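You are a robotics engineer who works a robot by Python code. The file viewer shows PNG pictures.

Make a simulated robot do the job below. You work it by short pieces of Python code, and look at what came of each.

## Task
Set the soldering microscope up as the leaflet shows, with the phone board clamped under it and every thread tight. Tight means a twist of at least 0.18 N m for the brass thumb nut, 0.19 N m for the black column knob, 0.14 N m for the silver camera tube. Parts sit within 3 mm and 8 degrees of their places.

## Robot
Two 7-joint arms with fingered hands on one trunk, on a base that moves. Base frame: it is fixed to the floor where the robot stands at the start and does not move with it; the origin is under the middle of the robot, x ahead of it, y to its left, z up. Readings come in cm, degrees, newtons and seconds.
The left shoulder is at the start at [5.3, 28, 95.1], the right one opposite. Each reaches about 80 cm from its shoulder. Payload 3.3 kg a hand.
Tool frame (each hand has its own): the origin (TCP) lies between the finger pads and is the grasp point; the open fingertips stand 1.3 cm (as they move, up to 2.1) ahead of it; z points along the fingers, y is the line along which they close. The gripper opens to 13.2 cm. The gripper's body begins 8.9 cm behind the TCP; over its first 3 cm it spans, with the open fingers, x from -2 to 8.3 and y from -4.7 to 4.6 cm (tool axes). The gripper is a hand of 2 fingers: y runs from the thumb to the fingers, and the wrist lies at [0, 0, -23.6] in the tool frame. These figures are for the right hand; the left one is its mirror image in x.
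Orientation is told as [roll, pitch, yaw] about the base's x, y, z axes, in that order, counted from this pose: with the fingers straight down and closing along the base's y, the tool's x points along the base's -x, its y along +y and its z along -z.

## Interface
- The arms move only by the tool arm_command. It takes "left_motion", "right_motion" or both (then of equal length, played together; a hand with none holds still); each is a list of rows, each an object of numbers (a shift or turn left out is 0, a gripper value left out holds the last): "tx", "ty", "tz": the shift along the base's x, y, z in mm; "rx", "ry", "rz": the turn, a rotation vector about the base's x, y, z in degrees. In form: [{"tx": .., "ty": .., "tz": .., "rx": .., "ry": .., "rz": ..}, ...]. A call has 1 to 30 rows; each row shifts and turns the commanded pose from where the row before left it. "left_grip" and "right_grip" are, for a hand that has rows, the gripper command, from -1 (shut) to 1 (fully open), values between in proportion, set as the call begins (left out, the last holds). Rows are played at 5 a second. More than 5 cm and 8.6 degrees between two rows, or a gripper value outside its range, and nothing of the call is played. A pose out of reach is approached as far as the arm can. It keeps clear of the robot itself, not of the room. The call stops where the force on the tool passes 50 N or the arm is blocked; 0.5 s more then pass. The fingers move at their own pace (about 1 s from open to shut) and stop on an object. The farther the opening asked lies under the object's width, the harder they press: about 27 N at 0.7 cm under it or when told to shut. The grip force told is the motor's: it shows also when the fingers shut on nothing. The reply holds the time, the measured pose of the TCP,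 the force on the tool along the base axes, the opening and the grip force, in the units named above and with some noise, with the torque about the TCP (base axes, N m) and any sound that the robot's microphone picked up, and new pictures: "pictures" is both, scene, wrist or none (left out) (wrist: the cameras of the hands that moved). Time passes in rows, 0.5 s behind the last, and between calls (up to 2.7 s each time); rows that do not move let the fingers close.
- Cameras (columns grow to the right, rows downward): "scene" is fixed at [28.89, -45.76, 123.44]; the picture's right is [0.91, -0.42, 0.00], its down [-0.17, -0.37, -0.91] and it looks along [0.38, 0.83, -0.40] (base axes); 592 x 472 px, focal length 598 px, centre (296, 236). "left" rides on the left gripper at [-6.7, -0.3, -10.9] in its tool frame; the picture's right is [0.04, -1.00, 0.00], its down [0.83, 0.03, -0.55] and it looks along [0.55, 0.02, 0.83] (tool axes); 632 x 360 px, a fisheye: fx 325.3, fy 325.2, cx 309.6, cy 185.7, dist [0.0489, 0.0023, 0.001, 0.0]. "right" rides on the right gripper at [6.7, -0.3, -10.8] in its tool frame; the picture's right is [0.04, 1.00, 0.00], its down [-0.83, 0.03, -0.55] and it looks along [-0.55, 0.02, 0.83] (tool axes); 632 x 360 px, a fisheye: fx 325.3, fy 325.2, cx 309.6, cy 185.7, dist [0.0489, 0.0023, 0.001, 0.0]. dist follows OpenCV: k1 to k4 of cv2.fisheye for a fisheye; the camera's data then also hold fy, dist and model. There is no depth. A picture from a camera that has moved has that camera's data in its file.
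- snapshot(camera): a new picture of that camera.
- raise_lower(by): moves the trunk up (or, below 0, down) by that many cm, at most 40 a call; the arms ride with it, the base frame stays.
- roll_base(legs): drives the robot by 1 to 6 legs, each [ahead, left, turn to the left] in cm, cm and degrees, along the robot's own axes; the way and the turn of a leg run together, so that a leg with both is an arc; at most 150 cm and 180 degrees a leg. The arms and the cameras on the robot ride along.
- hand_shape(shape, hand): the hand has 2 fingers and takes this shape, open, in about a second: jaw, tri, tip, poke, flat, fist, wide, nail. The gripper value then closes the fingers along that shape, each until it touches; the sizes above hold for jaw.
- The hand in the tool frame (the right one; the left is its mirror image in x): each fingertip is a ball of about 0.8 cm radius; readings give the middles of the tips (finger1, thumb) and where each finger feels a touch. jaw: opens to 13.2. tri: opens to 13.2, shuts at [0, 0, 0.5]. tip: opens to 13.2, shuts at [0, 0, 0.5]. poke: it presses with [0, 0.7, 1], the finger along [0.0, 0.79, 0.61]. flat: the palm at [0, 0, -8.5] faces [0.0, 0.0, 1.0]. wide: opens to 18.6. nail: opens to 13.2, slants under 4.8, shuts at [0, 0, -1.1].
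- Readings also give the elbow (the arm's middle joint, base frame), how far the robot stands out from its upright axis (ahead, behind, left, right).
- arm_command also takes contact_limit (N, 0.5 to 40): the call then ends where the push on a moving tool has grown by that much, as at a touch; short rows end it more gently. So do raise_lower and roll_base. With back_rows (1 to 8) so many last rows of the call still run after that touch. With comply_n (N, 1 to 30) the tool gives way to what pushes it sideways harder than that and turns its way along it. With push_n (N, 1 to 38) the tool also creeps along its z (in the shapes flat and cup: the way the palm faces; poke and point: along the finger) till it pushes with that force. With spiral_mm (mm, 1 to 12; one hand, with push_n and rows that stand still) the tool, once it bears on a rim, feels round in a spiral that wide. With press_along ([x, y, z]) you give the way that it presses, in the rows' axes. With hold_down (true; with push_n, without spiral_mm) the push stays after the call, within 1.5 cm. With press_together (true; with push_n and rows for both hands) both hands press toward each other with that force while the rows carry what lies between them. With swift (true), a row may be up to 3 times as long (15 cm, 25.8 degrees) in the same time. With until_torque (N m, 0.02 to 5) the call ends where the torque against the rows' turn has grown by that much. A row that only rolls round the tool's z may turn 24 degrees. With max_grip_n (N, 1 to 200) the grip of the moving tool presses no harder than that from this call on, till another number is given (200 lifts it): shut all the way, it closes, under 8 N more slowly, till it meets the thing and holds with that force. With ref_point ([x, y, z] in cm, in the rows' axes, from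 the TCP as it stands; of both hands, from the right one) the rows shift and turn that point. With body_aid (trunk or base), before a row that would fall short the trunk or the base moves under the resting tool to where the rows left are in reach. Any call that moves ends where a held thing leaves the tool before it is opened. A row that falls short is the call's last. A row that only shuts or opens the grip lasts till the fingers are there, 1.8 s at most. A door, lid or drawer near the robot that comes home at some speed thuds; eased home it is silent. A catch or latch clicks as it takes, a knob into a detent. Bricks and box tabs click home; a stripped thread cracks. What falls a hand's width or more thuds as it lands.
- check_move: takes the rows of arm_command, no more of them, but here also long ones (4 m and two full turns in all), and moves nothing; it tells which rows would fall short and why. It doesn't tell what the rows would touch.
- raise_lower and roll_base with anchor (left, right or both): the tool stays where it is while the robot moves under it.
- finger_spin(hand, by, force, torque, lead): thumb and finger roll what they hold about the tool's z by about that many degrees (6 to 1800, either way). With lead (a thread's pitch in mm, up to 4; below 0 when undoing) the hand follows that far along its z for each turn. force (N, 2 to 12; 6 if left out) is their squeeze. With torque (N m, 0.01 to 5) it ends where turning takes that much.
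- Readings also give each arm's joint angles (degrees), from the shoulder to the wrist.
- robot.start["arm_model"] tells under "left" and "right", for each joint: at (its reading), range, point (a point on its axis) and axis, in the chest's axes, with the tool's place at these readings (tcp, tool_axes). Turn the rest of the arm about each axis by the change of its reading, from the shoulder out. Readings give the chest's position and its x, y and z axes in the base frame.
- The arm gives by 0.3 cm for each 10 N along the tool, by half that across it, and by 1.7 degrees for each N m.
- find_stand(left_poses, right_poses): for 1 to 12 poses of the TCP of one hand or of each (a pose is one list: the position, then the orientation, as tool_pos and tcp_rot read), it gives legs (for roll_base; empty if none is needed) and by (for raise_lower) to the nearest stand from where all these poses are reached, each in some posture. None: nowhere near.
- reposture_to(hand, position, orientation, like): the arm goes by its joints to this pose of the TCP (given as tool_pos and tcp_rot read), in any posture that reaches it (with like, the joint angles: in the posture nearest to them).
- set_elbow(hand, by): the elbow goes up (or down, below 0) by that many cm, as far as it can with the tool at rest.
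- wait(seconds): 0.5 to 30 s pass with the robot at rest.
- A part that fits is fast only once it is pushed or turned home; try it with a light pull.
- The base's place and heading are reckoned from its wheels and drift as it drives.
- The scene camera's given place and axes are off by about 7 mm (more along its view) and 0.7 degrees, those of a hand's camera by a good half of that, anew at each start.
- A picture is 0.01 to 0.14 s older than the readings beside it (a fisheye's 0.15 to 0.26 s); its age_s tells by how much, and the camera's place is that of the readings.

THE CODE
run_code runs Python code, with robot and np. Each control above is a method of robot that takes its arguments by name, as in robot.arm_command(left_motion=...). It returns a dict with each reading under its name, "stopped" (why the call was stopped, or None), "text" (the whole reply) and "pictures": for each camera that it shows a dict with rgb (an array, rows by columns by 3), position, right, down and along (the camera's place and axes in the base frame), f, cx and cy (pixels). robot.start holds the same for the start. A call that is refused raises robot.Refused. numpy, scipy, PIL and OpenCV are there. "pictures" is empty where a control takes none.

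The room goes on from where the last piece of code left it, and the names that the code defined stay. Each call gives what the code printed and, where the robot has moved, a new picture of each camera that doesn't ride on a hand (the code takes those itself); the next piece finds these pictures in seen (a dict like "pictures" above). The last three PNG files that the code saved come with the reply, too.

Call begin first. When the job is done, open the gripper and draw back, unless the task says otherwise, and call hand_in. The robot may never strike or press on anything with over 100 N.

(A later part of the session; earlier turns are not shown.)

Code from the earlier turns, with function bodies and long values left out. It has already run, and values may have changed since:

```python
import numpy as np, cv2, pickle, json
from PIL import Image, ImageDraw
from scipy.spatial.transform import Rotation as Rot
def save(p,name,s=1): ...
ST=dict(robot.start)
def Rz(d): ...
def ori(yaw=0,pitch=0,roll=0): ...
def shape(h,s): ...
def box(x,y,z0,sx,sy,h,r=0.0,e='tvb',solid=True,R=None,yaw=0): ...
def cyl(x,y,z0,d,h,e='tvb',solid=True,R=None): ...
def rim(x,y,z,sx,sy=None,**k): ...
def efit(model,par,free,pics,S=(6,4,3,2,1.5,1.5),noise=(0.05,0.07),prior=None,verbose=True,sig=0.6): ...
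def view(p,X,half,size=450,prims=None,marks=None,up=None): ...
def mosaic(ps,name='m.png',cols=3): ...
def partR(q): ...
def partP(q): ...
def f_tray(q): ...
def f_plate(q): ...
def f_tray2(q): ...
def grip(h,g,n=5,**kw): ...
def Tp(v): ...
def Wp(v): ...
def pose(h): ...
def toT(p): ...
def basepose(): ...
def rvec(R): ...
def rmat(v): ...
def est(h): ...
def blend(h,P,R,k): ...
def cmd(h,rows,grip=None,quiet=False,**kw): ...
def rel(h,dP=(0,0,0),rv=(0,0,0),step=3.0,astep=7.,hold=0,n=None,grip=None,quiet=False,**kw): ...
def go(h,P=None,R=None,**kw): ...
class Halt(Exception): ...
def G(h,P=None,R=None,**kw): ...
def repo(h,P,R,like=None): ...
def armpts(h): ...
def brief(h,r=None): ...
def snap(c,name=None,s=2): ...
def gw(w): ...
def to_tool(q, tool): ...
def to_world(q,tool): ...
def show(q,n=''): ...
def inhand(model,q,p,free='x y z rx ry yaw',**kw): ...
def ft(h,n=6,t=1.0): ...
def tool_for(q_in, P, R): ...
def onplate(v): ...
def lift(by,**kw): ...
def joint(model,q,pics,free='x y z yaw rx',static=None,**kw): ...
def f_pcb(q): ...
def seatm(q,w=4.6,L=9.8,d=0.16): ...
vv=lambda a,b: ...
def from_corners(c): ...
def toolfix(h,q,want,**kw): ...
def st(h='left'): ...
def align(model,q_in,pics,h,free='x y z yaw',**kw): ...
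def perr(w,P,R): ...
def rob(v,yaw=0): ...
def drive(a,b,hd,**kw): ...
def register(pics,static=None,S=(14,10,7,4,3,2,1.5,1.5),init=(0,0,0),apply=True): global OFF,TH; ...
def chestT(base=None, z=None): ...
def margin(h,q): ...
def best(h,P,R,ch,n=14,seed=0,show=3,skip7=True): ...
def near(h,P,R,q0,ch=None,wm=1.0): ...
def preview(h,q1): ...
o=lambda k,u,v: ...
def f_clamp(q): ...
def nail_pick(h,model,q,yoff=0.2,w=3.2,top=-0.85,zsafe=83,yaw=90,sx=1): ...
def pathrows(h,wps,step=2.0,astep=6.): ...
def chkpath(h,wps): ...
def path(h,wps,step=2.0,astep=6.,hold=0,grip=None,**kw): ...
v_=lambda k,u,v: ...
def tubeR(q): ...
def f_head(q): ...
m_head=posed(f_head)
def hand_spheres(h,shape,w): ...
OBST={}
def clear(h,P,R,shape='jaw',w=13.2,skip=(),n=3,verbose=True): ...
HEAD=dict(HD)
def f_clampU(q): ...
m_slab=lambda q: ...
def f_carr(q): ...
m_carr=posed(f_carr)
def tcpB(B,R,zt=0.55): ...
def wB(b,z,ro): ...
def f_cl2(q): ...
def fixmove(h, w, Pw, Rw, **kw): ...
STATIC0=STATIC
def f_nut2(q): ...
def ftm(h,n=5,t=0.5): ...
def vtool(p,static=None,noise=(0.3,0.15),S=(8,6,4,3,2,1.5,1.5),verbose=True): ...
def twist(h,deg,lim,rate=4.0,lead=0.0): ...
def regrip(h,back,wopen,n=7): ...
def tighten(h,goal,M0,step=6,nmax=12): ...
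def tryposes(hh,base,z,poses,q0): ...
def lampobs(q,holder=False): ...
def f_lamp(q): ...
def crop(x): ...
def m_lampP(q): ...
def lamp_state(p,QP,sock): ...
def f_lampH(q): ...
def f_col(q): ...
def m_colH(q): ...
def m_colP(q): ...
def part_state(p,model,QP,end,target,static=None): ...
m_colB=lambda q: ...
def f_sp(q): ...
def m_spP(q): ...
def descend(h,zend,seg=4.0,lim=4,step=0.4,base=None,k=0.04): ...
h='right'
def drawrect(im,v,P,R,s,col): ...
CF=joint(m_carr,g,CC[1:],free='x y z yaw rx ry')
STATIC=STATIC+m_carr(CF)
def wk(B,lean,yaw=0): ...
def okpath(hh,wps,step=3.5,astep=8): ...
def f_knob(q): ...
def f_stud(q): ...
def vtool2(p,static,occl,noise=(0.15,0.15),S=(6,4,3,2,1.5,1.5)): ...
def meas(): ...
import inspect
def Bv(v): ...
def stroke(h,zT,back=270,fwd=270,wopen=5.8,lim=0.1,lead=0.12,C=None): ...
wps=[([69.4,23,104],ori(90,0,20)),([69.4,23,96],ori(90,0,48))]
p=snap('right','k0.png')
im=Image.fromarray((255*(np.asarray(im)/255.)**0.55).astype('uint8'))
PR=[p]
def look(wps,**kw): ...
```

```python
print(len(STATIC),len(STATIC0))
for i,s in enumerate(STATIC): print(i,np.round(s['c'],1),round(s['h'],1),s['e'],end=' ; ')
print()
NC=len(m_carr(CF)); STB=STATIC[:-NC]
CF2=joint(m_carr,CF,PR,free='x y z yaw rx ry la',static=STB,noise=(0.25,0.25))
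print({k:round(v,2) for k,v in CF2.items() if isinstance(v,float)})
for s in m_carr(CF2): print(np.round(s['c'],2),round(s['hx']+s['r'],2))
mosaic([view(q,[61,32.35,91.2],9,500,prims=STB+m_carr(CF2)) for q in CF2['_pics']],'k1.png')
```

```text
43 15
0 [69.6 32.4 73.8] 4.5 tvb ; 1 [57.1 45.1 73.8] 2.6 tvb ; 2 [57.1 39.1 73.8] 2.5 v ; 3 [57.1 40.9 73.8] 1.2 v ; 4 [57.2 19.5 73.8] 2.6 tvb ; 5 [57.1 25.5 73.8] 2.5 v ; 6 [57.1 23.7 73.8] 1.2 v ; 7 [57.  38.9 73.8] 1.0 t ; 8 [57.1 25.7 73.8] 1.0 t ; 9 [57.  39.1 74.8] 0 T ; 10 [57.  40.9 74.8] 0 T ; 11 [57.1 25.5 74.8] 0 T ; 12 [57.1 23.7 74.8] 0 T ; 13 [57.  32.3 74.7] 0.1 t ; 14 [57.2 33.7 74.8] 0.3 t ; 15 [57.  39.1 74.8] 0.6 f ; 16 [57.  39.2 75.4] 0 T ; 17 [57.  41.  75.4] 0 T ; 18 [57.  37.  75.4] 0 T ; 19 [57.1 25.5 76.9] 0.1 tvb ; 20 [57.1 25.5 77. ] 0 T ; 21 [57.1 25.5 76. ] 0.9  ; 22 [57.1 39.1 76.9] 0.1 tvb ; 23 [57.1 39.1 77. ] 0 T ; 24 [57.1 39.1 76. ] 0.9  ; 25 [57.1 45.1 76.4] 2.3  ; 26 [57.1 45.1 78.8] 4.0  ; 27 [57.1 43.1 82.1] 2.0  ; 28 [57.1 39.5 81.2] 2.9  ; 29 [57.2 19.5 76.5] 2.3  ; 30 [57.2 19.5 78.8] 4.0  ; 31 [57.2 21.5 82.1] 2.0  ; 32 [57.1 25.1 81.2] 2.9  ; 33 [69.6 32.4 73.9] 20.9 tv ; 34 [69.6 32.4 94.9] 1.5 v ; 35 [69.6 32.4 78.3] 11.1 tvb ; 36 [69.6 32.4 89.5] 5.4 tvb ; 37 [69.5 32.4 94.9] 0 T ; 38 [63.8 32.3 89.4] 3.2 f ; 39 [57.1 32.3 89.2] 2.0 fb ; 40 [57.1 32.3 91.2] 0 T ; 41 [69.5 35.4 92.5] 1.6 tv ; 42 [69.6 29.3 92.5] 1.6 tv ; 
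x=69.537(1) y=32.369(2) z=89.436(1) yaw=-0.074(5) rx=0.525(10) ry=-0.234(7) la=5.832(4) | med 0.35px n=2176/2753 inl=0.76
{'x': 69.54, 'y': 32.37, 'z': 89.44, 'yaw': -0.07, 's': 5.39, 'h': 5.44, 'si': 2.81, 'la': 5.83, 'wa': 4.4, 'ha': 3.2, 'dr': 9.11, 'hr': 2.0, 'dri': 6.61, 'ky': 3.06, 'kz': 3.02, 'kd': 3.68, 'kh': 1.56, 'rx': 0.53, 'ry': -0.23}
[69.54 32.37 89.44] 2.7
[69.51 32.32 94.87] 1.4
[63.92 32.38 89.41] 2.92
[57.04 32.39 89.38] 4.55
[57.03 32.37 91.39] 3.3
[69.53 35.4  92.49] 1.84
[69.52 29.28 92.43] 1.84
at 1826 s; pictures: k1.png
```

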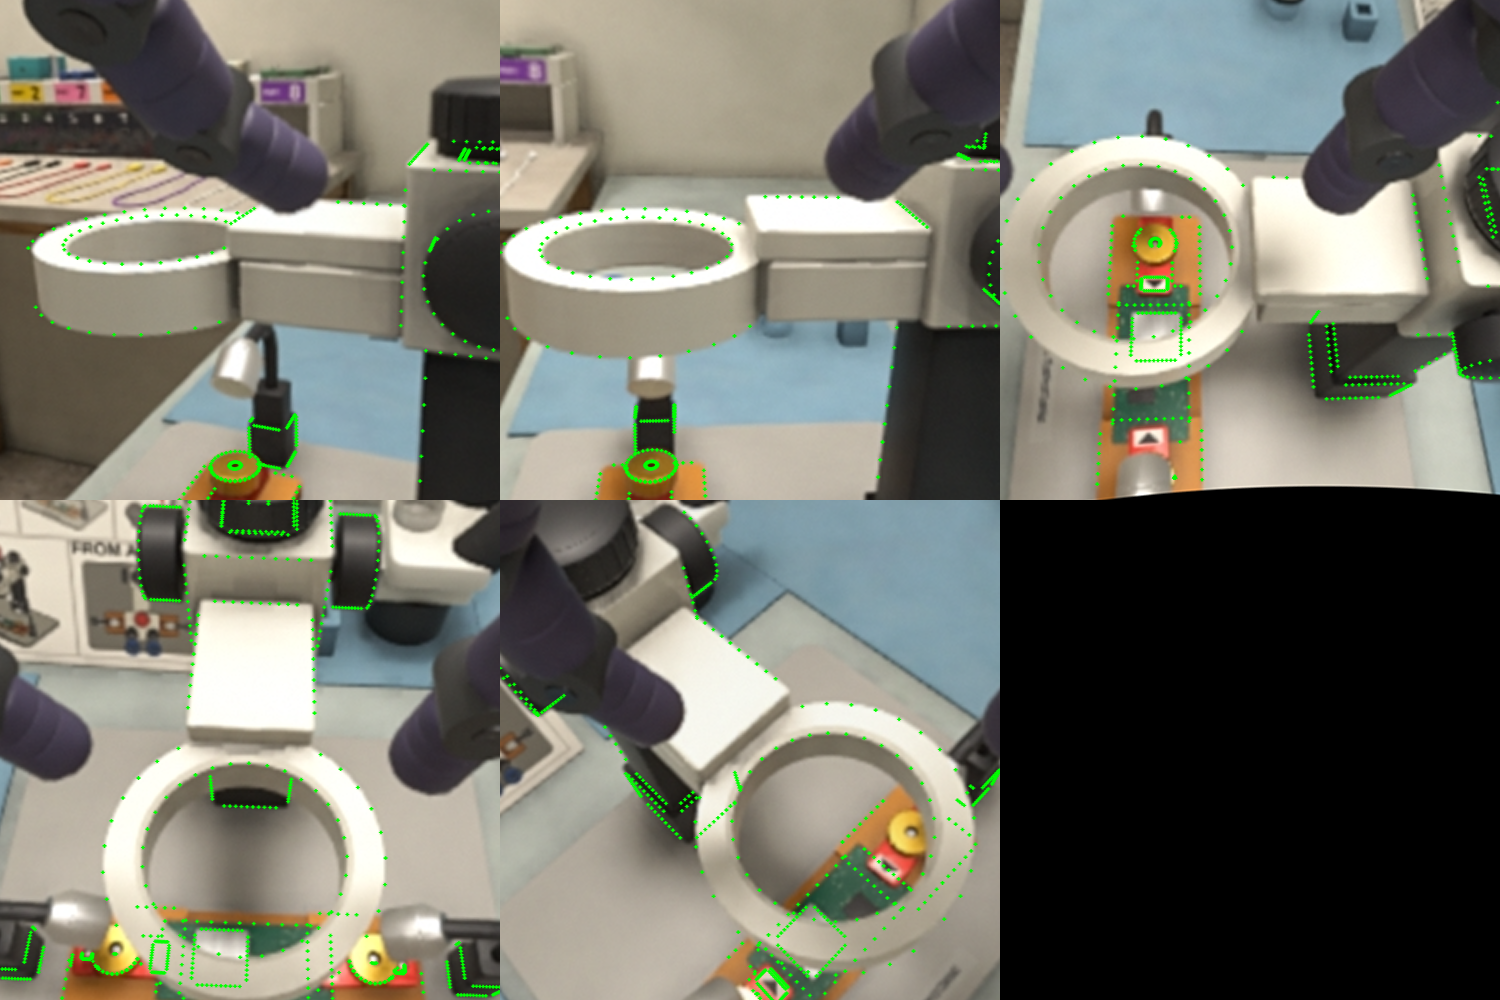

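```python
CF={k:v for k,v in CF2.items() if not k.startswith('_')}
KN=[cyl(69.52,32.35,95.38,4.84,1.3,e='v'),cyl(69.52,32.35,94.87,4.4,2.2,e='')]
STB=[s for i,s in enumerate(STB) if i!=34]; STB[33]=dict(STB[33],e='')
cc=m_carr(CF); cc[1]=dict(cc[1],e='')
STATIC=STB+cc+KN; OBST['carrier']=m_carr(CF)
RING=np.array([57.03,32.37,91.39])
PH=[]
PH.append(look([([57,28,104],ori(0)),([72,20.6,104],ori(0)),([76,20.3,89],ori(0,-25))]))
PH.append(look([([76,19.5,83],ori(0,-45))]))
mosaic([view(q,[85.6,20,79],9,700) for q in PH],'k1.png')
```

```text
clear [76.  20.3 89. ] [(1.9, 'carrier', [0, 6, -5]), (4.2, 'knob', [0, 6, -5]), (4.6, 'column', [0, 6, -5])]
r P=[76.03 20.13 88.92] rpy=[  0.3 -24.9  -0.5] w=6.47 g=0.0 F=[0.  0.3 0. ] M=[-0.04  0.03 -0.03] q=[95, 59, -126, 98, -54, -26, 82]
clear [76.  19.5 83. ] [(1.5, 'lampR', [8, 0, -14]), (3.4, 'carrier', [0, 2, -11]), (3.8, 'head', [0, -4, 0])]
r P=[76.01 19.29 83.11] rpy=[ -0.  -44.7  -0.2] w=6.47 g=0.0 F=[ 0.3  0.6 -0.1] M=[-0.01 -0.04  0.01] q=[72, 54, -124, 96, -34, -60, 79]
at 1834 s; pictures: scene, k1.png
```

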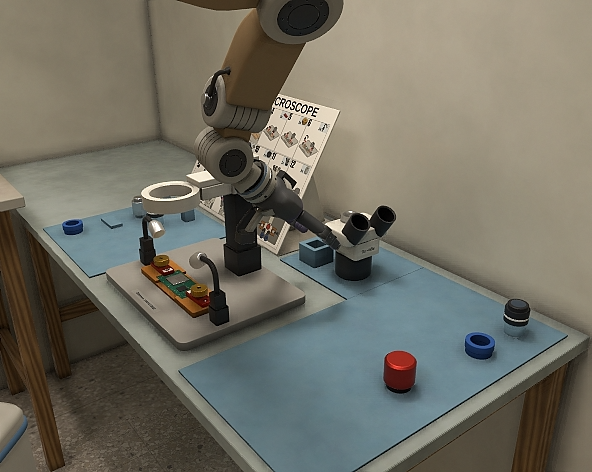

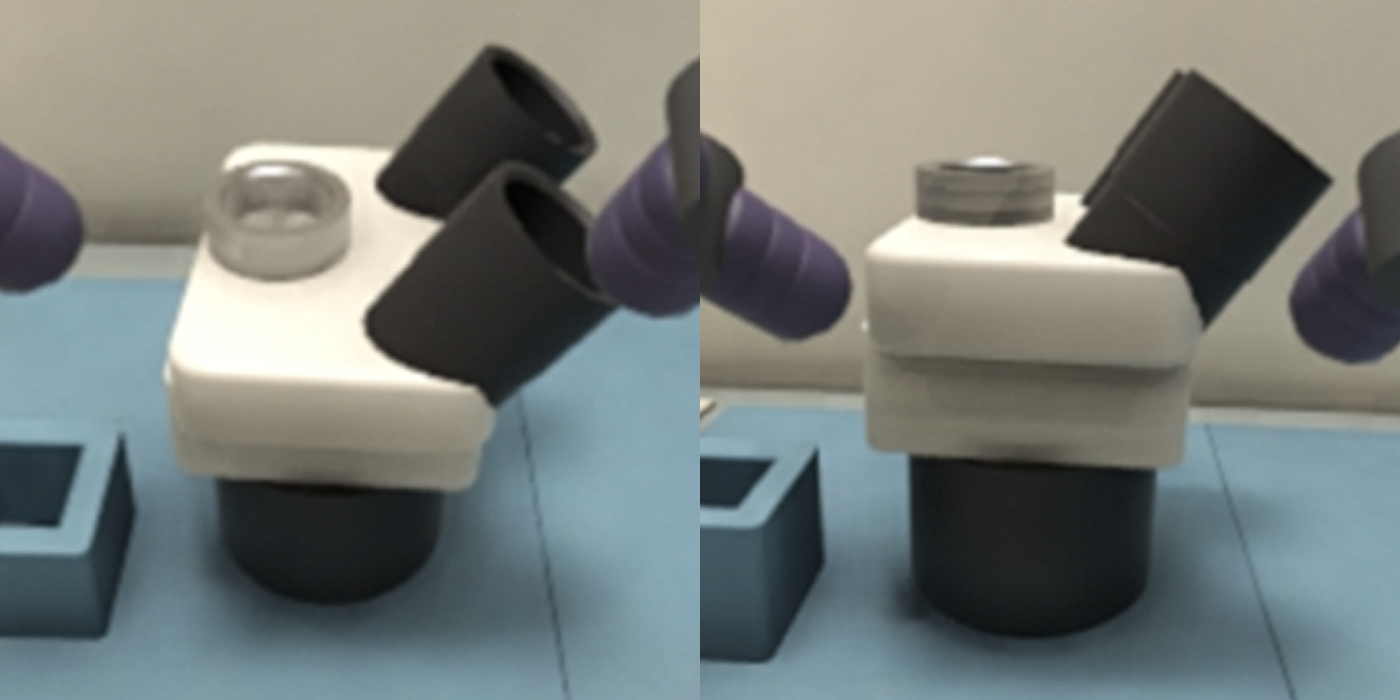

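```python
import io,contextlib
def minclear(h,P,R,shape='jaw',w=None,skip=()):
    w=ST[h+'_gripper_width'] if w is None else w
    buf=io.StringIO()
    with contextlib.redirect_stdout(buf): o=clear(h,np.array(P,float),R,shape,w,skip=skip)
    s=buf.getvalue(); L=eval(s[s.index('[('):].strip().replace('np.float64','')); return L[0]
def interp(P0,R0,wps,step=1.5,astep=6):
    out=[]
    for P1,R1 in wps:
        P1=np.array(P1,float); rv=Rot.from_matrix(R1@R0.T).as_rotvec()
        n=max(1,int(np.ceil(max(np.linalg.norm(P1-P0)/step,np.degrees(np.linalg.norm(rv))/astep))))
        for k in range(1,n+1): out.append((P0+(P1-P0)*k/n,Rot.from_rotvec(rv*k/n).as_matrix()@R0))
        P0,R0=P1,R1
    return out
def pclear(h,wps,skip=(),w=None,start=None):
    P0,R0=start or est(h)
    L=[(minclear(h,P,R,w=w,skip=skip),P) for P,R in interp(P0,R0,wps)]
    m=min(L,key=lambda x:x[0][0]); print('min clear',m[0],'at',m[1].round(1)); return m[0][0]
def look(wps,need=2.5,skip=(),step=2.5):
    assert okpath(h,wps),'not reachable'
    assert pclear(h,wps,skip=skip)>=need,'too near'
    path(h,wps,step=step,hold=3); return snap(h)
PH.append(look([([76,17,90],ori(0,-45)),([80,17,94],ori(0,-10)),([84,17,92],ori(45))],need=1.5))
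PH.append(look([([85.6,17,91],ori(88))]))
PH.append(look([([85.6,10,88],ori(88,0,30))]))
PH.append(look([([85.6,14,92],ori(88)),([86,19,91],ori(160))]))
mosaic([view(q,[85.6,20,80],8,600) for q in PH[2:]],'k1.png')
```

```text
min clear (2.7, 'lampR', [8, 0, -14]) at [76.  18.9 84.4]
r P=[84.19 17.06 92.  ] rpy=[ 0.2 -0.2 44.8] w=6.48 g=0.0 F=[ 0.  -0.1  0. ] M=[ 0.   -0.04 -0.02] q=[54, 33, 27, 35, -42, -96, -90]
min clear (3.8, 'head', [0, 4, 0]) at [85.6 17.  91. ]
r P=[85.6  17.12 91.03] rpy=[ 0.3 -0.1 88.2] w=6.48 g=0.0 F=[0.3 0.1 0. ] M=[ 0.    0.01 -0.01] q=[64, 36, 13, 14, -30, -83, -141]
min clear (3.4, 'head', [0, -4, 0]) at [85.6 14.7 90. ]
r P=[85.59 11.72 88.65] rpy=[  0.6 -22.2  87.7] w=6.48 g=0.0 F=[ 1.   0.2 -0.1] M=[-0.02 -0.03  0.  ] q=[55, 46, 46, 9, -22, -79, -171] | right hand out of reach, approached as far as the arm can: row 4 (row 4: joint 7 at its end (1 is at the shoulder); short by 0.4 cm and 2.0 degrees)
Traceback (most recent call last):
  File "code280", line 25, in <module>
    PH.append(look([([85.6,10,88],ori(88,0,30))]))
              ~~~~^^^^^^^^^^^^^^^^^^^^^^^^^^^^^^^
  File "code280", line 22, in look
    path(h,wps,step=step,hold=3); return snap(h)
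    ~~~~^^^^^^^^^^^^^^^^^^^^^^^^
  File "code94", line 16, in path
    if bad(r): brief(h,r); raise Halt('path stopped')
                           ^^^^^^^^^^^^^^^^^^^^^^^^^^
Halt: path stopped
at 1844 s; pictures: scene
```

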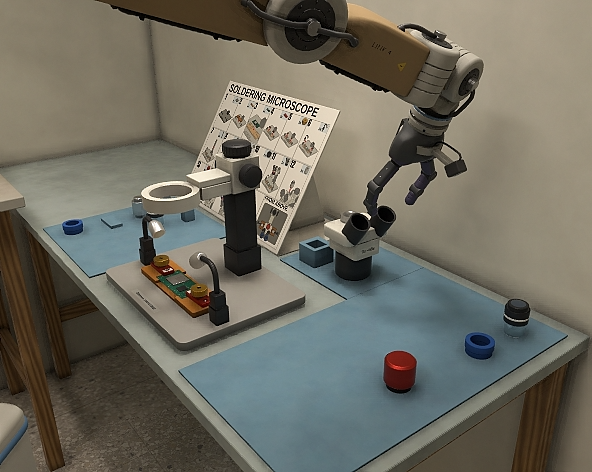

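```python
PH.append(snap(h))
mosaic([view(q,[85.6,20,80],8,600) for q in PH[2:]],'k1.png')
print(ST['right_elbow'],ST['chest position'])
wps=[([84,12,96],ori(60)),([72,8,106],ori(30))]
print(okpath(h,wps),pclear(h,wps))
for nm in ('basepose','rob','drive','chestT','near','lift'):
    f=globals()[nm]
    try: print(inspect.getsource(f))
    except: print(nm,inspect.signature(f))
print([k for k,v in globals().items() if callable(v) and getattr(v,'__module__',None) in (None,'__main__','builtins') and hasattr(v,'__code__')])
```

```text
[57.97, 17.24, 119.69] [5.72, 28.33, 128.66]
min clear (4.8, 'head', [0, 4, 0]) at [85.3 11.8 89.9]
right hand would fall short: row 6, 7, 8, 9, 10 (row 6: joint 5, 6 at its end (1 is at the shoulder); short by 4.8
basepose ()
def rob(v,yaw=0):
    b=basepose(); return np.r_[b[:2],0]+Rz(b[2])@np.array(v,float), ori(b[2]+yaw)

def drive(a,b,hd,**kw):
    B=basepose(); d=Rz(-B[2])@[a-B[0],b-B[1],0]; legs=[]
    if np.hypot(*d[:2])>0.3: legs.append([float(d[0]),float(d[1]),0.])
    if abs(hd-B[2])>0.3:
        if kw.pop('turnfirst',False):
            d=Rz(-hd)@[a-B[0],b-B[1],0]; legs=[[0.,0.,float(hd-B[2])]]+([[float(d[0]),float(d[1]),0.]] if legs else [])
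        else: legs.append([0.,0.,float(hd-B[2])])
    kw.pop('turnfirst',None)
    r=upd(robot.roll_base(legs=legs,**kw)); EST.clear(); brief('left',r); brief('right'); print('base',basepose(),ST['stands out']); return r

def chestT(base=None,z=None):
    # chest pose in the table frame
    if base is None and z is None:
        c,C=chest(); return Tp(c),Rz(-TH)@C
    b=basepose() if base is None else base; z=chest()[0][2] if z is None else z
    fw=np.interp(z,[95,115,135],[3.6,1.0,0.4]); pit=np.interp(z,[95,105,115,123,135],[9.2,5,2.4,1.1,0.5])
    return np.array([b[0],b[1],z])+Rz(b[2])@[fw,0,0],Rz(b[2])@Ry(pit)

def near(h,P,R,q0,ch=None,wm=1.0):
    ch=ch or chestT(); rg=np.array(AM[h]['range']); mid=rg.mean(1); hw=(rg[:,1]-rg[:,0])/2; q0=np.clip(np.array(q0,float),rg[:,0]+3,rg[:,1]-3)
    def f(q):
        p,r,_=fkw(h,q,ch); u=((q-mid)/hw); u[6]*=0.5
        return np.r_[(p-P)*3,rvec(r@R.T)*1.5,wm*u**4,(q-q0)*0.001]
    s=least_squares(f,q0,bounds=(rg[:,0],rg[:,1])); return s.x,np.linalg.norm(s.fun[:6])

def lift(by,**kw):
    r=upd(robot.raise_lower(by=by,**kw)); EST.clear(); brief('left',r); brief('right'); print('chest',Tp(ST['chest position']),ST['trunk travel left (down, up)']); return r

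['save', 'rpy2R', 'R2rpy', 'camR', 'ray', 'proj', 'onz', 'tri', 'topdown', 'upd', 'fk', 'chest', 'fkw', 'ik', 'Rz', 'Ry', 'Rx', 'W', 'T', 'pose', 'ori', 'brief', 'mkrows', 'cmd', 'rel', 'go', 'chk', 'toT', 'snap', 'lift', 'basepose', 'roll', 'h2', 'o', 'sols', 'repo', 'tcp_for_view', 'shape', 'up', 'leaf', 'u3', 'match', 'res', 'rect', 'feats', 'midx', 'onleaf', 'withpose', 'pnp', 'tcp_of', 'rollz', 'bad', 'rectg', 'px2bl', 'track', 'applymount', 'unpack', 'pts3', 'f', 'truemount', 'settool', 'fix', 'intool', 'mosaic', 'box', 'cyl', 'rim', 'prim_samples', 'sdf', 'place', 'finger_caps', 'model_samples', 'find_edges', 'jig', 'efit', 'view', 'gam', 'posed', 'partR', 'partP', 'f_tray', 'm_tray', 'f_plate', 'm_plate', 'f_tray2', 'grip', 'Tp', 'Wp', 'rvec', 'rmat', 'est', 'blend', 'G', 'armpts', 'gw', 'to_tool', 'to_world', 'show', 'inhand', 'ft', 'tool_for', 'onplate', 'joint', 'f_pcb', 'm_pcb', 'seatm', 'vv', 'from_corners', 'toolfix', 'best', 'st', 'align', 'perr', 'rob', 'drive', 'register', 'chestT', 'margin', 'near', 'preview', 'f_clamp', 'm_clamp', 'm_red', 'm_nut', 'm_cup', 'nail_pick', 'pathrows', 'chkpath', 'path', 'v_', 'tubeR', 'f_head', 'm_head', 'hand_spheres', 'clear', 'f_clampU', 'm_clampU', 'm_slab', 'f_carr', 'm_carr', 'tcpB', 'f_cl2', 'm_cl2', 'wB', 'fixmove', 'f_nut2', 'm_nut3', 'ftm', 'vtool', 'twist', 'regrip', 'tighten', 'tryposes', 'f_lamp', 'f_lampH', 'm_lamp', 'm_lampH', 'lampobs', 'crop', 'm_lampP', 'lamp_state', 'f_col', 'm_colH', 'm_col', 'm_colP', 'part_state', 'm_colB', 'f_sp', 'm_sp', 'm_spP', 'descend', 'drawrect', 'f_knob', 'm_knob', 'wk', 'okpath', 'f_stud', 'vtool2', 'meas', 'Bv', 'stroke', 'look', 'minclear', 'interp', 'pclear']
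at 1844 s; pictures: scene, k1.png
```

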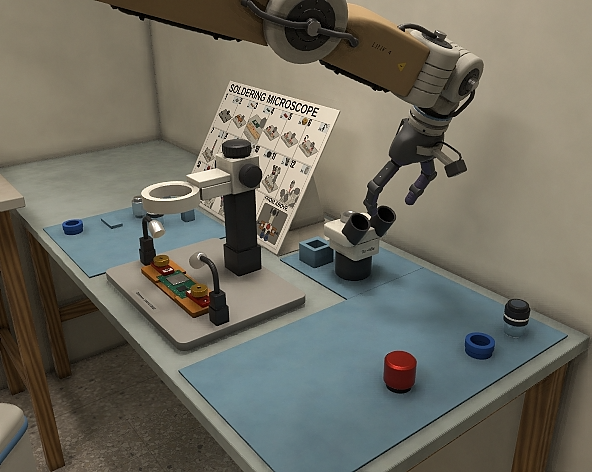

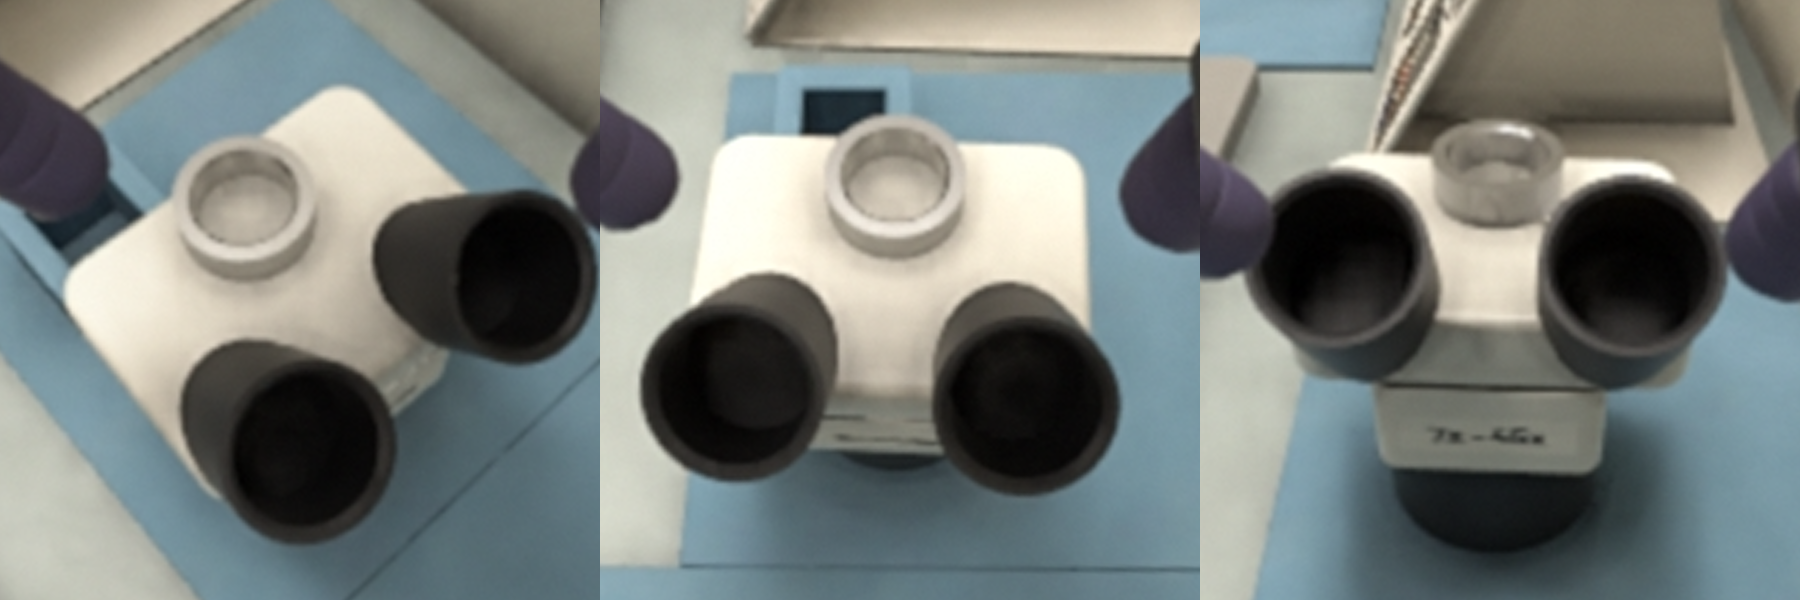

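```python
wps=[([84,10,95],ori(60,-10))]
assert okpath(h,wps) and pclear(h,wps)>3
path(h,wps,hold=1)
lift(6)
```

```text
min clear (4.8, 'head', [0, 4, 0]) at [85.3 11.4 89.7]
r P=[83.9  10.2  95.31] rpy=[-8.7 -4.9 60.6] w=6.48 g=0.1 F=[ 0.7 -0.9 -0.2] M=[ 0.03 -0.02  0.  ] q=[47, 30, 54, 57, -75, -111, -92]
l P=[ 20.34  63.58 115.92] rpy=[  -0.1   -0.3 -135.3] w=5.79 g=0.0 F=[ 0.  -0.4 -0.1] M=[-0.07 -0.03 -0.03] q=[118, 29, -98, 119, -84, 24, 89]
r P=[ 83.92   9.99 101.16] rpy=[-8.7 -4.7 60.7] w=6.48 g=0.1 F=[-0.8  0.1 -0.3] M=[-0.01  0.02  0.  ] q=[45, 29, 53, 59, -70, -110, -95]
chest [ 11.66  26.4  134.56] [-62.8, 13.3]
at 1847 s; pictures: scene
```

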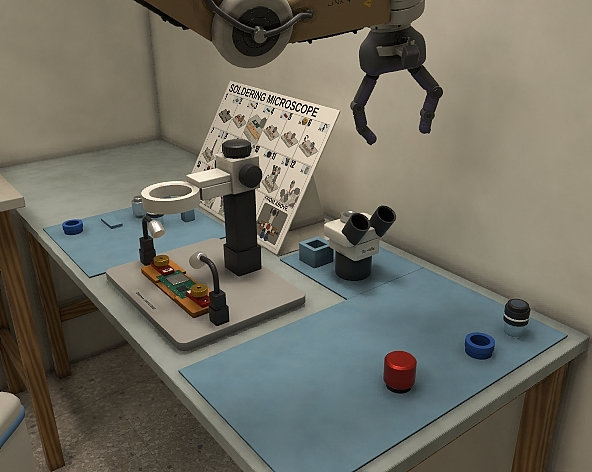

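```python
for P_,R_ in [([68,10,108],ori(45)),([62,8,108],ori(45)),([72,10,106],ori(45))]:
    q1,e=near(h,np.array(P_,float),R_,[105,38,-115,80,-75,10,40]); print(P_,q1.round(0),e); preview(h,q1)
r=robot.check_move(right_motion=[{'tx':0.}]); print(r['text'][:300])
```

```text
[68, 10, 108] [ 145.   76. -146.  108.  -84.   10.   26.] 0.08360529021008604
  tcp [ 84.  10. 101.] tilt 9 elb [ 57.   9. 118.] j5 [ 76.   4. 121.]
  tcp [ 95.  21. 126.] tilt 49 elb [ 61.  10. 127.] j5 [ 76.  11. 140.]
  tcp [ 92.  31. 141.] tilt 69 elb [ 62.   7. 135.] j5 [ 70.  17. 151.]
  tcp [ 87.  33. 136.] tilt 62 elb [ 61.   3. 140.] j5 [ 67.  18. 152.]
  tcp [ 82.  23. 122.] tilt 36 elb [ 60.  -2. 142.] j5 [ 67.  16. 147.]
  tcp [ 68.  10. 108.] tilt 0 elb [ 58.  -7. 140.] j5 [ 67.  10. 139.]
[62, 8, 108] [ 145.   77. -147.  123.  -84.    8.   41.] 9.48107416524727
  tcp [ 84.  10. 101.] tilt 9 elb [ 57.   9. 118.] j5 [ 76.   4. 121.]
  tcp [ 95.  20. 128.] tilt 53 elb [ 61.   9. 127.] j5 [ 76.  11. 141.]
  tcp [ 90.  32. 143.] tilt 74 elb [ 62.   7. 135.] j5 [ 69.  17. 151.]
  tcp [ 84.  35. 137.] tilt 66 elb [ 61.   3. 140.] j5 [ 64.  19. 152.]
  tcp [ 78.  25. 121.] tilt 37 elb [ 59.  -2. 142.] j5 [ 63.  17. 146.]
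  tcp [ 63.  11. 107.] tilt 2 elb [ 57.  -8. 140.] j5 [ 62.  12. 137.]
[72, 10, 106] [ 127.   73. -134.   93.  -82.    9.   17.] 0.031986161845297234
  tcp [ 84.  10. 101.] tilt 9 elb [ 57.   9. 118.] j5 [ 76.   4. 121.]
  tcp [ 95.  20. 122.] tilt 44 elb [ 61.   9. 126.] j5 [ 77.  11. 138.]
  tcp [ 94.  30. 133.] tilt 60 elb [ 62.   8. 133.] j5 [ 73.  16. 147.]
  tcp [ 90.  32. 130.] tilt 55 elb [ 62.   4. 137.] j5 [ 71.  19. 148.]
  tcp [ 84.  23. 118.] tilt 32 elb [ 61.  -0. 139.] j5 [ 71.  16. 144.]
  tcp [ 72.  10. 106.] tilt 0 elb [ 59.  -5. 139.] j5 [ 71.  11. 137.]
every row is in reach
right fingertips at the last pose, as now bent (base frame): [[76.0, 30.3, 100.1], [83.7, 28.0, 101.4]]
at 1847 s; pictures: scene
```

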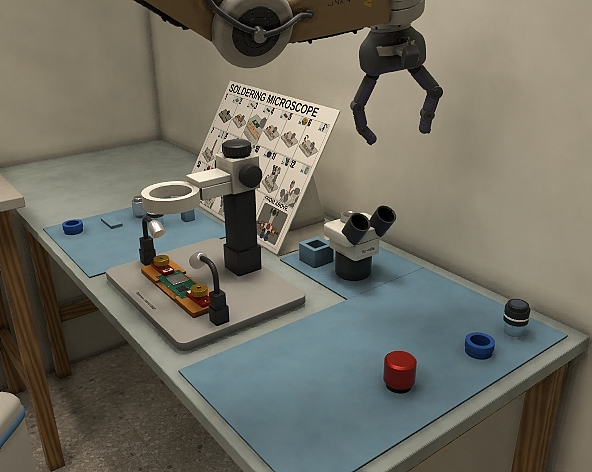

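```python
drive(0,22,44.8)
P_,R_=[64,8,106],ori(45)
q1,e=near(h,np.array(P_,float),R_,[105,38,-115,80,-75,10,40]); print(P_,q1.round(0),e); preview(h,q1)
```

```text
l P=[  9.15  59.42 115.89] rpy=[  -0.3   -0.3 -135.3] w=5.79 g=0.2 F=[-0.2  0.7 -0.2] M=[-0.01 -0.02  0.01] q=[118, 29, -98, 118, -84, 25, 89]
r P=[ 72.59   5.94 101.17] rpy=[-8.7 -4.7 60.7] w=6.48 g=0.1 F=[ 0.9  0.5 -0.6] M=[-0.   -0.01  0.01] q=[45, 29, 53, 59, -70, -110, -95]
base [-0.15 22.2  44.93] [42.5, 29.2, 45.4, 69.5]
[64, 8, 106] [ 120.   65. -132.   81.  -78.   14.   12.] 0.02056591326004041
  tcp [ 73.   6. 101.] tilt 10 elb [ 46.   5. 119.] j5 [ 65.   0. 121.]
  tcp [ 83.  17. 119.] tilt 40 elb [ 49.   6. 125.] j5 [ 66.   8. 136.]
  tcp [ 82.  28. 128.] tilt 54 elb [ 51.   5. 131.] j5 [ 63.  14. 144.]
  tcp [ 78.  31. 125.] tilt 49 elb [ 51.   3. 136.] j5 [ 61.  17. 145.]
  tcp [ 73.  23. 115.] tilt 28 elb [ 50.  -1. 139.] j5 [ 61.  15. 142.]
  tcp [ 64.   8. 106.] tilt 0 elb [ 49.  -5. 140.] j5 [ 63.   9. 137.]
at 1849 s; pictures: scene
```

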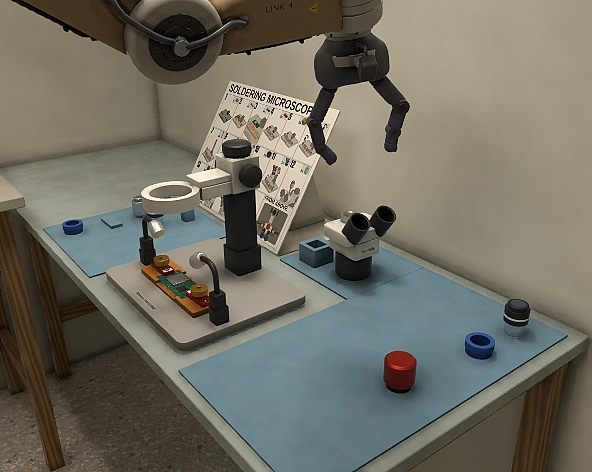

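```python
try:
    repo(h,np.array(P_,float),R_,like=[float(x) for x in q1])
except robot.Refused as e: print('refused',e)
```

```text
r P=[ 63.96   7.98 105.95] rpy=[ 0.1 -0.1 44.9] w=6.48 g=0.0 F=[-0.2  0.6  0.5] M=[-0.03  0.02  0.01] q=[121, 66, -132, 81, -78, 14, 12]
at 1854 s; pictures: scene
```

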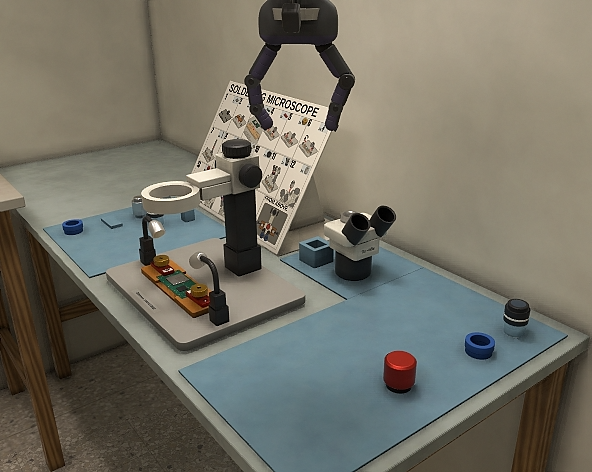

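```python
H2=efit(m_head,dict(HEAD),'x y yaw d0 h0 x1 l1 w1 h1 x2 l2 w2 h2 xp dp hp xm ym zm tilt dt dti',PH,S=(10,8,6,4,3,2,1.5,1.5),noise=(0.12,0.15))
mosaic([view(q,[85.6,20,79.5],8.5,560,prims=m_head(H2)) for q in H2['_pics']],'k1.png')
q0=[105,45,-120,90,-75,10,40]
for base,z in [((24.5,24,50),130),((19,22,48),130),((19,22,48),134),((20,26,45),132),((16,24,45),132)]:
    print(base,z); tryposes(h,base,z,[('pick',[85.6,20,81.7],ori(88),0),('up',[84,18,103],ori(88),0),('mid',[62,16,103],ori(30),60),('over',[56.6,32.4,103],ori(0),110),('seat',[56.6,32.4,95.9],ori(0),110)],q0)
```

```text
x=85.568(6) y=20.445(6) yaw=87.842(8) d0=6.585(2) h0=4.537(2) x1=-0.024(1) l1=7.632(2) w1=5.847(3) h1=7.592(3000) x2=-0.325(2) l2=6.940(3) w2=9.544(3) h2=9.712(3) xp=1.302(2) dp=3.411(1) hp=10.977(3) xm=-4.829(2) ym=2.920(1) zm=12.321(3) tilt=34.791(20) dt=3.682(1) dti=3.693(1) | med 0.16px n=1072/1128 inl=0.89
(24.5, 24, 50) 130
pick [  68   57 -100   69  -60   -2  -25] 0.0 | up [ 129   66 -134   99  -79   12   -9] 0.02 | mid [ 140   57 -147  144  -63   11   96] 14.34 | over [ 119   23 -116  135  -62   10  158] 0.02 | seat [ 105   22 -119  130  -63   -4  154] 0.01 | 
(19, 22, 48) 130
pick [  72   36 -112   29  -59   19  -38] 0.02 | up [ 118   53 -132   75  -75   21  -22] 0.02 | mid [ 131   63 -129  143  -75    8   93] 0.06 | over [ 118   26 -119  121  -64   13  140] 0.0 | seat [ 105   26 -119  117  -64    1  136] 0.0 | 
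(19, 22, 48) 134
pick [  67   28 -136   21  -39   38  -20] 0.11 | up [ 109   54 -127   73  -73   16  -22] 0.01 | mid [ 118   63 -127  140  -73   -1   91] 0.05 | over [ 111   26 -119  119  -64    6  138] 0.0 | seat [  97   25 -119  112  -64   -4  132] 0.0 | 
(20, 26, 45) 132
pick [  68   35 -110   28  -57   18  -41] 0.02 | up [ 115   56 -130   77  -74   17  -24] 0.01 | mid [ 136   63 -144  144  -68    3   87] 1.13 | over [ 115   27 -119  127  -64    8  141] 0.01 | seat [ 101   27 -120  121  -64   -4  136] 0.01 | 
(16, 24, 45) 132
pick [  67   25 -147   14  -32   48  -14] 3.46 | up [ 108   45 -131   55  -73   26  -33] 0.02 | mid [ 124   65 -129  133  -75    5   79] 0.03 | over [ 114   28 -120  116  -65   11  130] 0.0 | seat [ 100   28 -119  111  -64    0  125] 0.0 |
at 1854 s; pictures: k1.png
```

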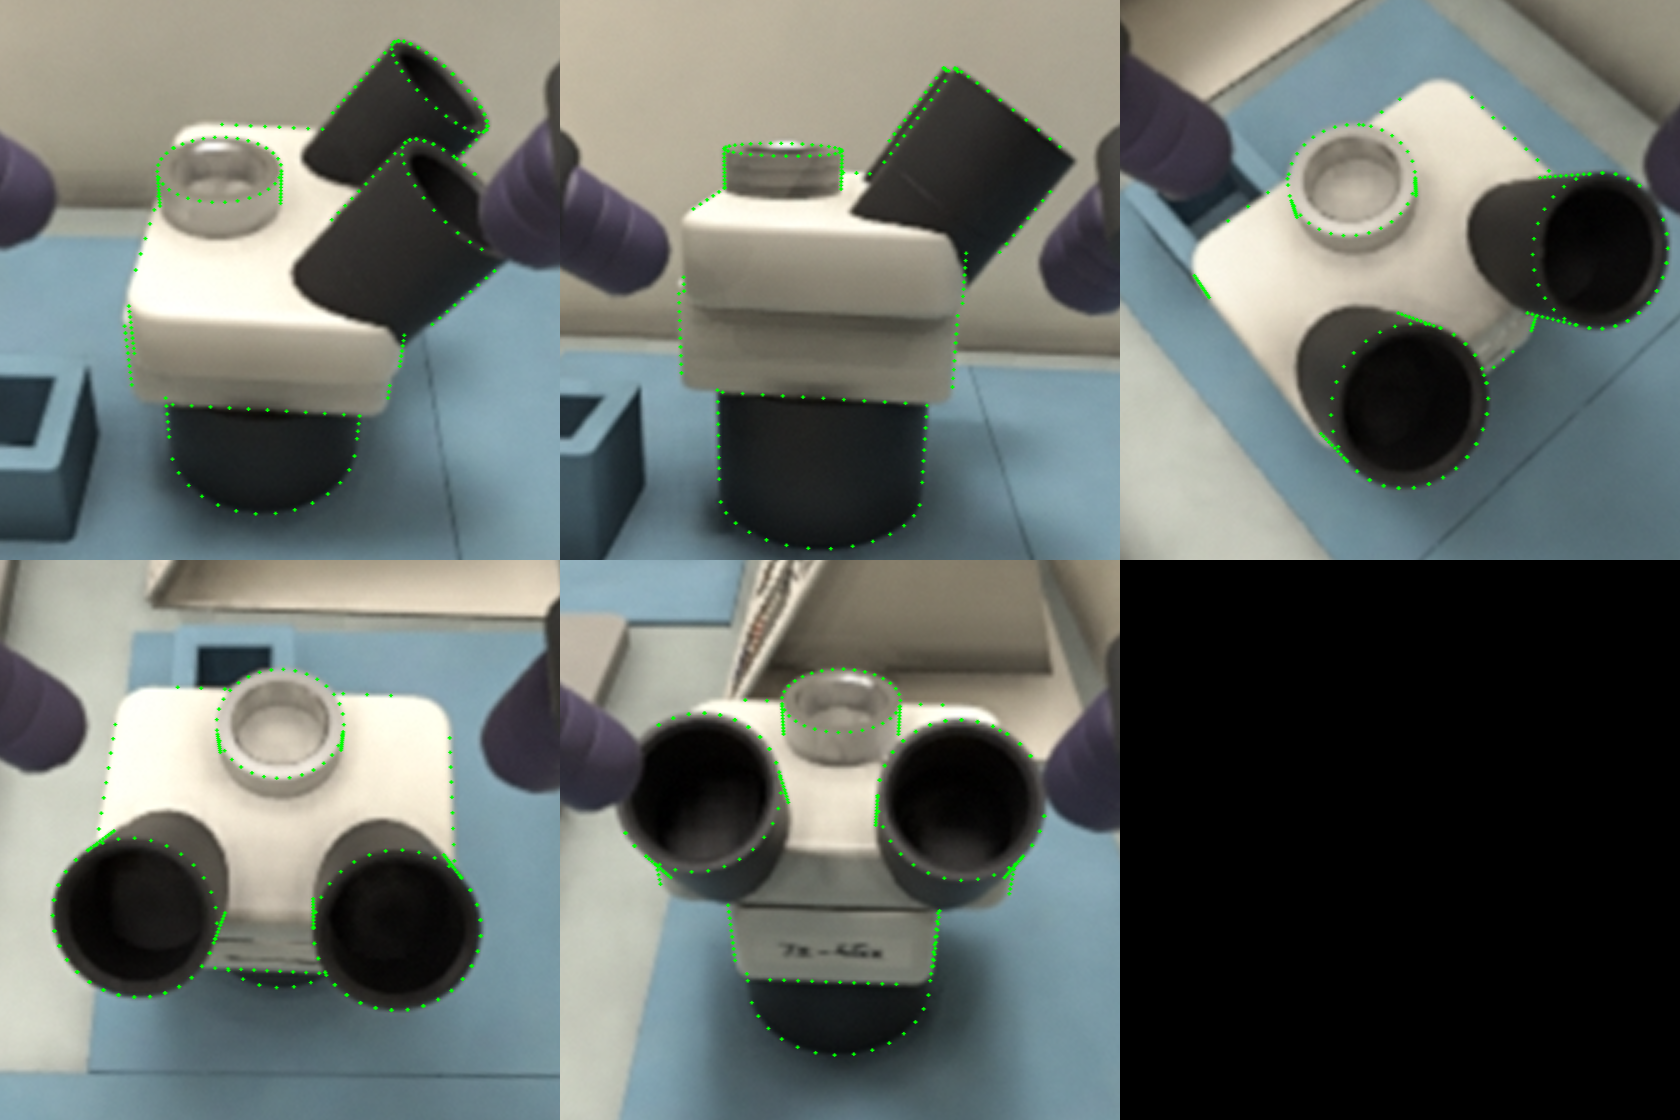

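```python
HEAD={k:v for k,v in H2.items() if not k.startswith('_')}; HEAD['dti']=3.1; OBST['head']=m_head(HEAD)
base=(21,23,48)
tryposes(h,base,123,[('pick',[85.6,20,81.7],ori(88),0),('up',[85,19,94],ori(88),0)],q0)
tryposes(h,base,132,[('up',[85,19,103.5],ori(88),0),('m1',[72,17,103.5],ori(44),40),('mid',[62,22,103.5],ori(0),60),('m3',[58,27,103.5],ori(0),60),('over',[56.6,32.4,103.5],ori(0),110),('seat',[56.6,32.4,95.9],ori(0),110)],q0)
print(pose('left'), rob([34,20,112],180))
print('right hand in robot frame',Rz(-basepose()[2])@(pose(h)[0]-np.r_[basepose()[:2],0]))
```

```text
pick [  86   52 -112   64  -65    8  -26] 0.01 | up [ 116   56 -130   79  -74   17  -19] 0.01 | 
up [ 116   55 -130   78  -74   18  -19] 0.01 | m1 [ 126   67 -131  122  -77    7   55] 0.02 | mid [ 121   50 -124  139  -69    5  132] 0.04 | m3 [ 118   35 -120  136  -65    6  144] 0.03 | over [ 116   25 -118  125  -63    9  145] 0.01 | seat [ 101   24 -119  119  -64   -4  140] 0.01 | 
(array([  9.11,  59.41, 115.91]), array([[ 0.71,  0.7 , -0.  ],
       [ 0.7 , -0.71, -0.  ],
       [-0.  , -0.  , -1.  ]])) (array([  9.81,  60.38, 112.  ]), array([[ 0.71,  0.71,  0.  ],
       [ 0.71, -0.71,  0.  ],
       [ 0.  ,  0.  , -1.  ]]))
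right hand in robot frame [ 35.33 -55.34 105.95]
at 1854 s; pictures: none, as the robot has not moved
```

```python
look([([60,12,106],ori(45))])
drive(21,23,48)
lift(-3)
PS=[look([([68,18,103],ori(70))]),look([([60,22,100],ori(70))]),look([([56.6,32.4,100],ori(0))])]
q,_=register(PS)
```

```text
min clear (18.3, 'carrier', [0, 4, 0]) at [ 60.  12. 106.]
r P=[ 60.09  11.92 105.99] rpy=[-0.  -0.2 44.9] w=6.48 g=0.1 F=[-0.1 -0.1 -0.2] M=[ 0.03 -0.02 -0.03] q=[122, 64, -132, 94, -76, 12, 27]
l P=[ 27.92  60.66 115.92] rpy=[  -0.1   -0.3 -132.2] w=5.79 g=0.3 F=[ 0.7 -0.7  0.7] M=[-0.01 -0.02  0.05] q=[119, 29, -98, 118, -84, 25, 89]
r P=[ 81.32  16.17 106.01] rpy=[ 0.1  0.  48. ] w=6.48 g=0.2 F=[-0.4  0.3  0.3] M=[ 0.   -0.03 -0.02] q=[122, 64, -132, 94, -76, 12, 26]
base [20.47 23.31 48.23] [40.2, 31.2, 45.4, 60.4]
l P=[ 27.68  60.64 112.92] rpy=[  -0.1   -0.2 -132.2] w=5.79 g=0.1 F=[-0.3  0.4  0. ] M=[0.01 0.02 0.  ] q=[119, 29, -98, 119, -84, 25, 89]
r P=[ 81.25  16.09 103.05] rpy=[ 0.1  0.  48. ] w=6.48 g=0.1 F=[ 0.4  0.5 -0.3] M=[0.   0.   0.01] q=[112, 67, -116, 92, -84, 8, 24]
chest [ 21.11  23.17 131.48] [-59.7, 16.4]
min clear (11.0, 'carrier', [0, 4, 0]) at [ 72.4  17.4 103. ]
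r P=[ 68.13  17.99 102.74] rpy=[ 0.  -0.3 69.8] w=6.48 g=0.0 F=[-0.2  0.2 -0.2] M=[-0.01  0.02  0.  ] q=[120, 66, -122, 130, -79, 5, 40]
min clear (8.4, 'carrier', [0, 4, 0]) at [ 60.  22. 100.]
r P=[ 60.11  21.91 100.14] rpy=[ 0.  -0.3 69.8] w=6.48 g=0.1 F=[-0.  -0.  -0.2] M=[-0.01  0.    0.02] q=[111, 49, -120, 141, -70, -3, 66]
min clear (7.2, 'carrier', [0, 4, 0]) at [ 56.9  31.5 100. ]
r P=[ 56.6   32.41 100.11] rpy=[-0.3  0.4  0.3] w=6.48 g=0.1 F=[0.  0.4 0.2] M=[-0.01 -0.04  0.  ] q=[106, 27, -114, 123, -69, 4, 142]
x=-0.264(3) y=0.093(3) z=-0.060(2) yaw=0.158(5) | med 0.31px n=1520/1779 inl=0.79
TH 13.52862833138837 OFF [-0.25  0.22  0.  ] base [20.71 23.32 48.07]
at 1867 s; pictures: scene
```

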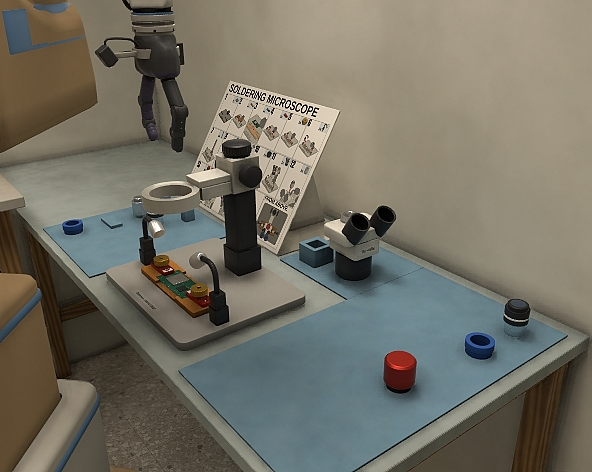

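```python
for z in (102,98):
    p=look([([56.6,32.37,z],ori(0))])
    Pv,Rv,pp=vtool(p); print('vis-read',(Pv-p['tool'][0]).round(2),rvec(Rv@p['tool'][1].T).round(2))
save(p,'k0.png',2)
look([([58,27,103.5],ori(0)),([62,22,103.5],ori(0)),([72,17,103.5],ori(44)),([84.5,19,103.5],ori(88))])
lift(-8)
shape(h,'jaw') if True else None
p=look([([85.57,19.9,91],ori(87.85))],need=2)
save(p,'k1.png',2)
```

```text
min clear (8.3, 'carrier', [0, 4, 0]) at [ 56.7  32.3 101.1]
r P=[ 56.59  32.36 101.89] rpy=[ 0.   0.1 -0.3] w=6.48 g=0.1 F=[-0.3 -0.3  0. ] M=[ 0.   -0.04 -0.04] q=[109, 28, -112, 125, -70, 6, 144]
 | med 0.40px n=528/645 inl=0.73
vis-read [-0.04 -0.13  0.12] [0.26 0.03 0.1 ]
min clear (5.2, 'carrier', [0, 4, 0]) at [56.6 32.4 98. ]
r P=[56.38 32.37 97.73] rpy=[ 0.3 -0.1  0.2] w=6.48 g=0.0 F=[-0.  -0.1  0. ] M=[ 0.02 -0.01 -0.04] q=[102, 26, -114, 123, -68, -1, 142]
 | med 0.39px n=575/677 inl=0.76
vis-read [ 0.02 -0.05  0.16] [0.09 0.04 0.09]
min clear (6.1, 'carrier', [0, 4, 0]) at [56.8 31.5 98.8]
r P=[ 84.52  18.92 103.49] rpy=[-0.1  0.  88.1] w=6.48 g=0.1 F=[-0.1 -0.3  0.1] M=[-0.   -0.01 -0.01] q=[119, 55, -134, 81, -73, 18, -17]
l P=[ 28.08  60.6  105.  ] rpy=[  -0.1   -0.2 -132.3] w=5.79 g=0.0 F=[-1.2  0.2 -0.2] M=[-0.01  0.    0.01] q=[119, 29, -97, 119, -84, 25, 90]
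r P=[84.43 18.97 95.62] rpy=[-0.1  0.  88.1] w=6.48 g=0.1 F=[ 0.9  0.5 -0.1] M=[0.06 0.02 0.02] q=[108, 59, -113, 78, -84, 10, -22]
chest [ 21.58  23.26 123.54] [-51.7, 24.4]
r P=[84.47 18.92 95.61] rpy=[-0.1  0.  88.1] w=12.6 g=0.0 F=[ 0.4  0.5 -0.1] M=[-0.    0.03 -0.01] q=[108, 59, -113, 78, -84, 10, -22]
[[0.06, 7.27, 0.49], [-0.02, -7.26, 0.53]]
min clear (5.7, 'head', [0, 7, 0]) at [85.6 19.9 91. ]
r P=[85.59 20.   90.8 ] rpy=[ 0.1 -0.3 87.6] w=13.07 g=0.1 F=[ 0.1  0.4 -0.2] M=[-0.01  0.    0.  ] q=[102, 55, -117, 72, -74, 12, -22]
at 1878 s; pictures: scene, k0.png, k1.png
```

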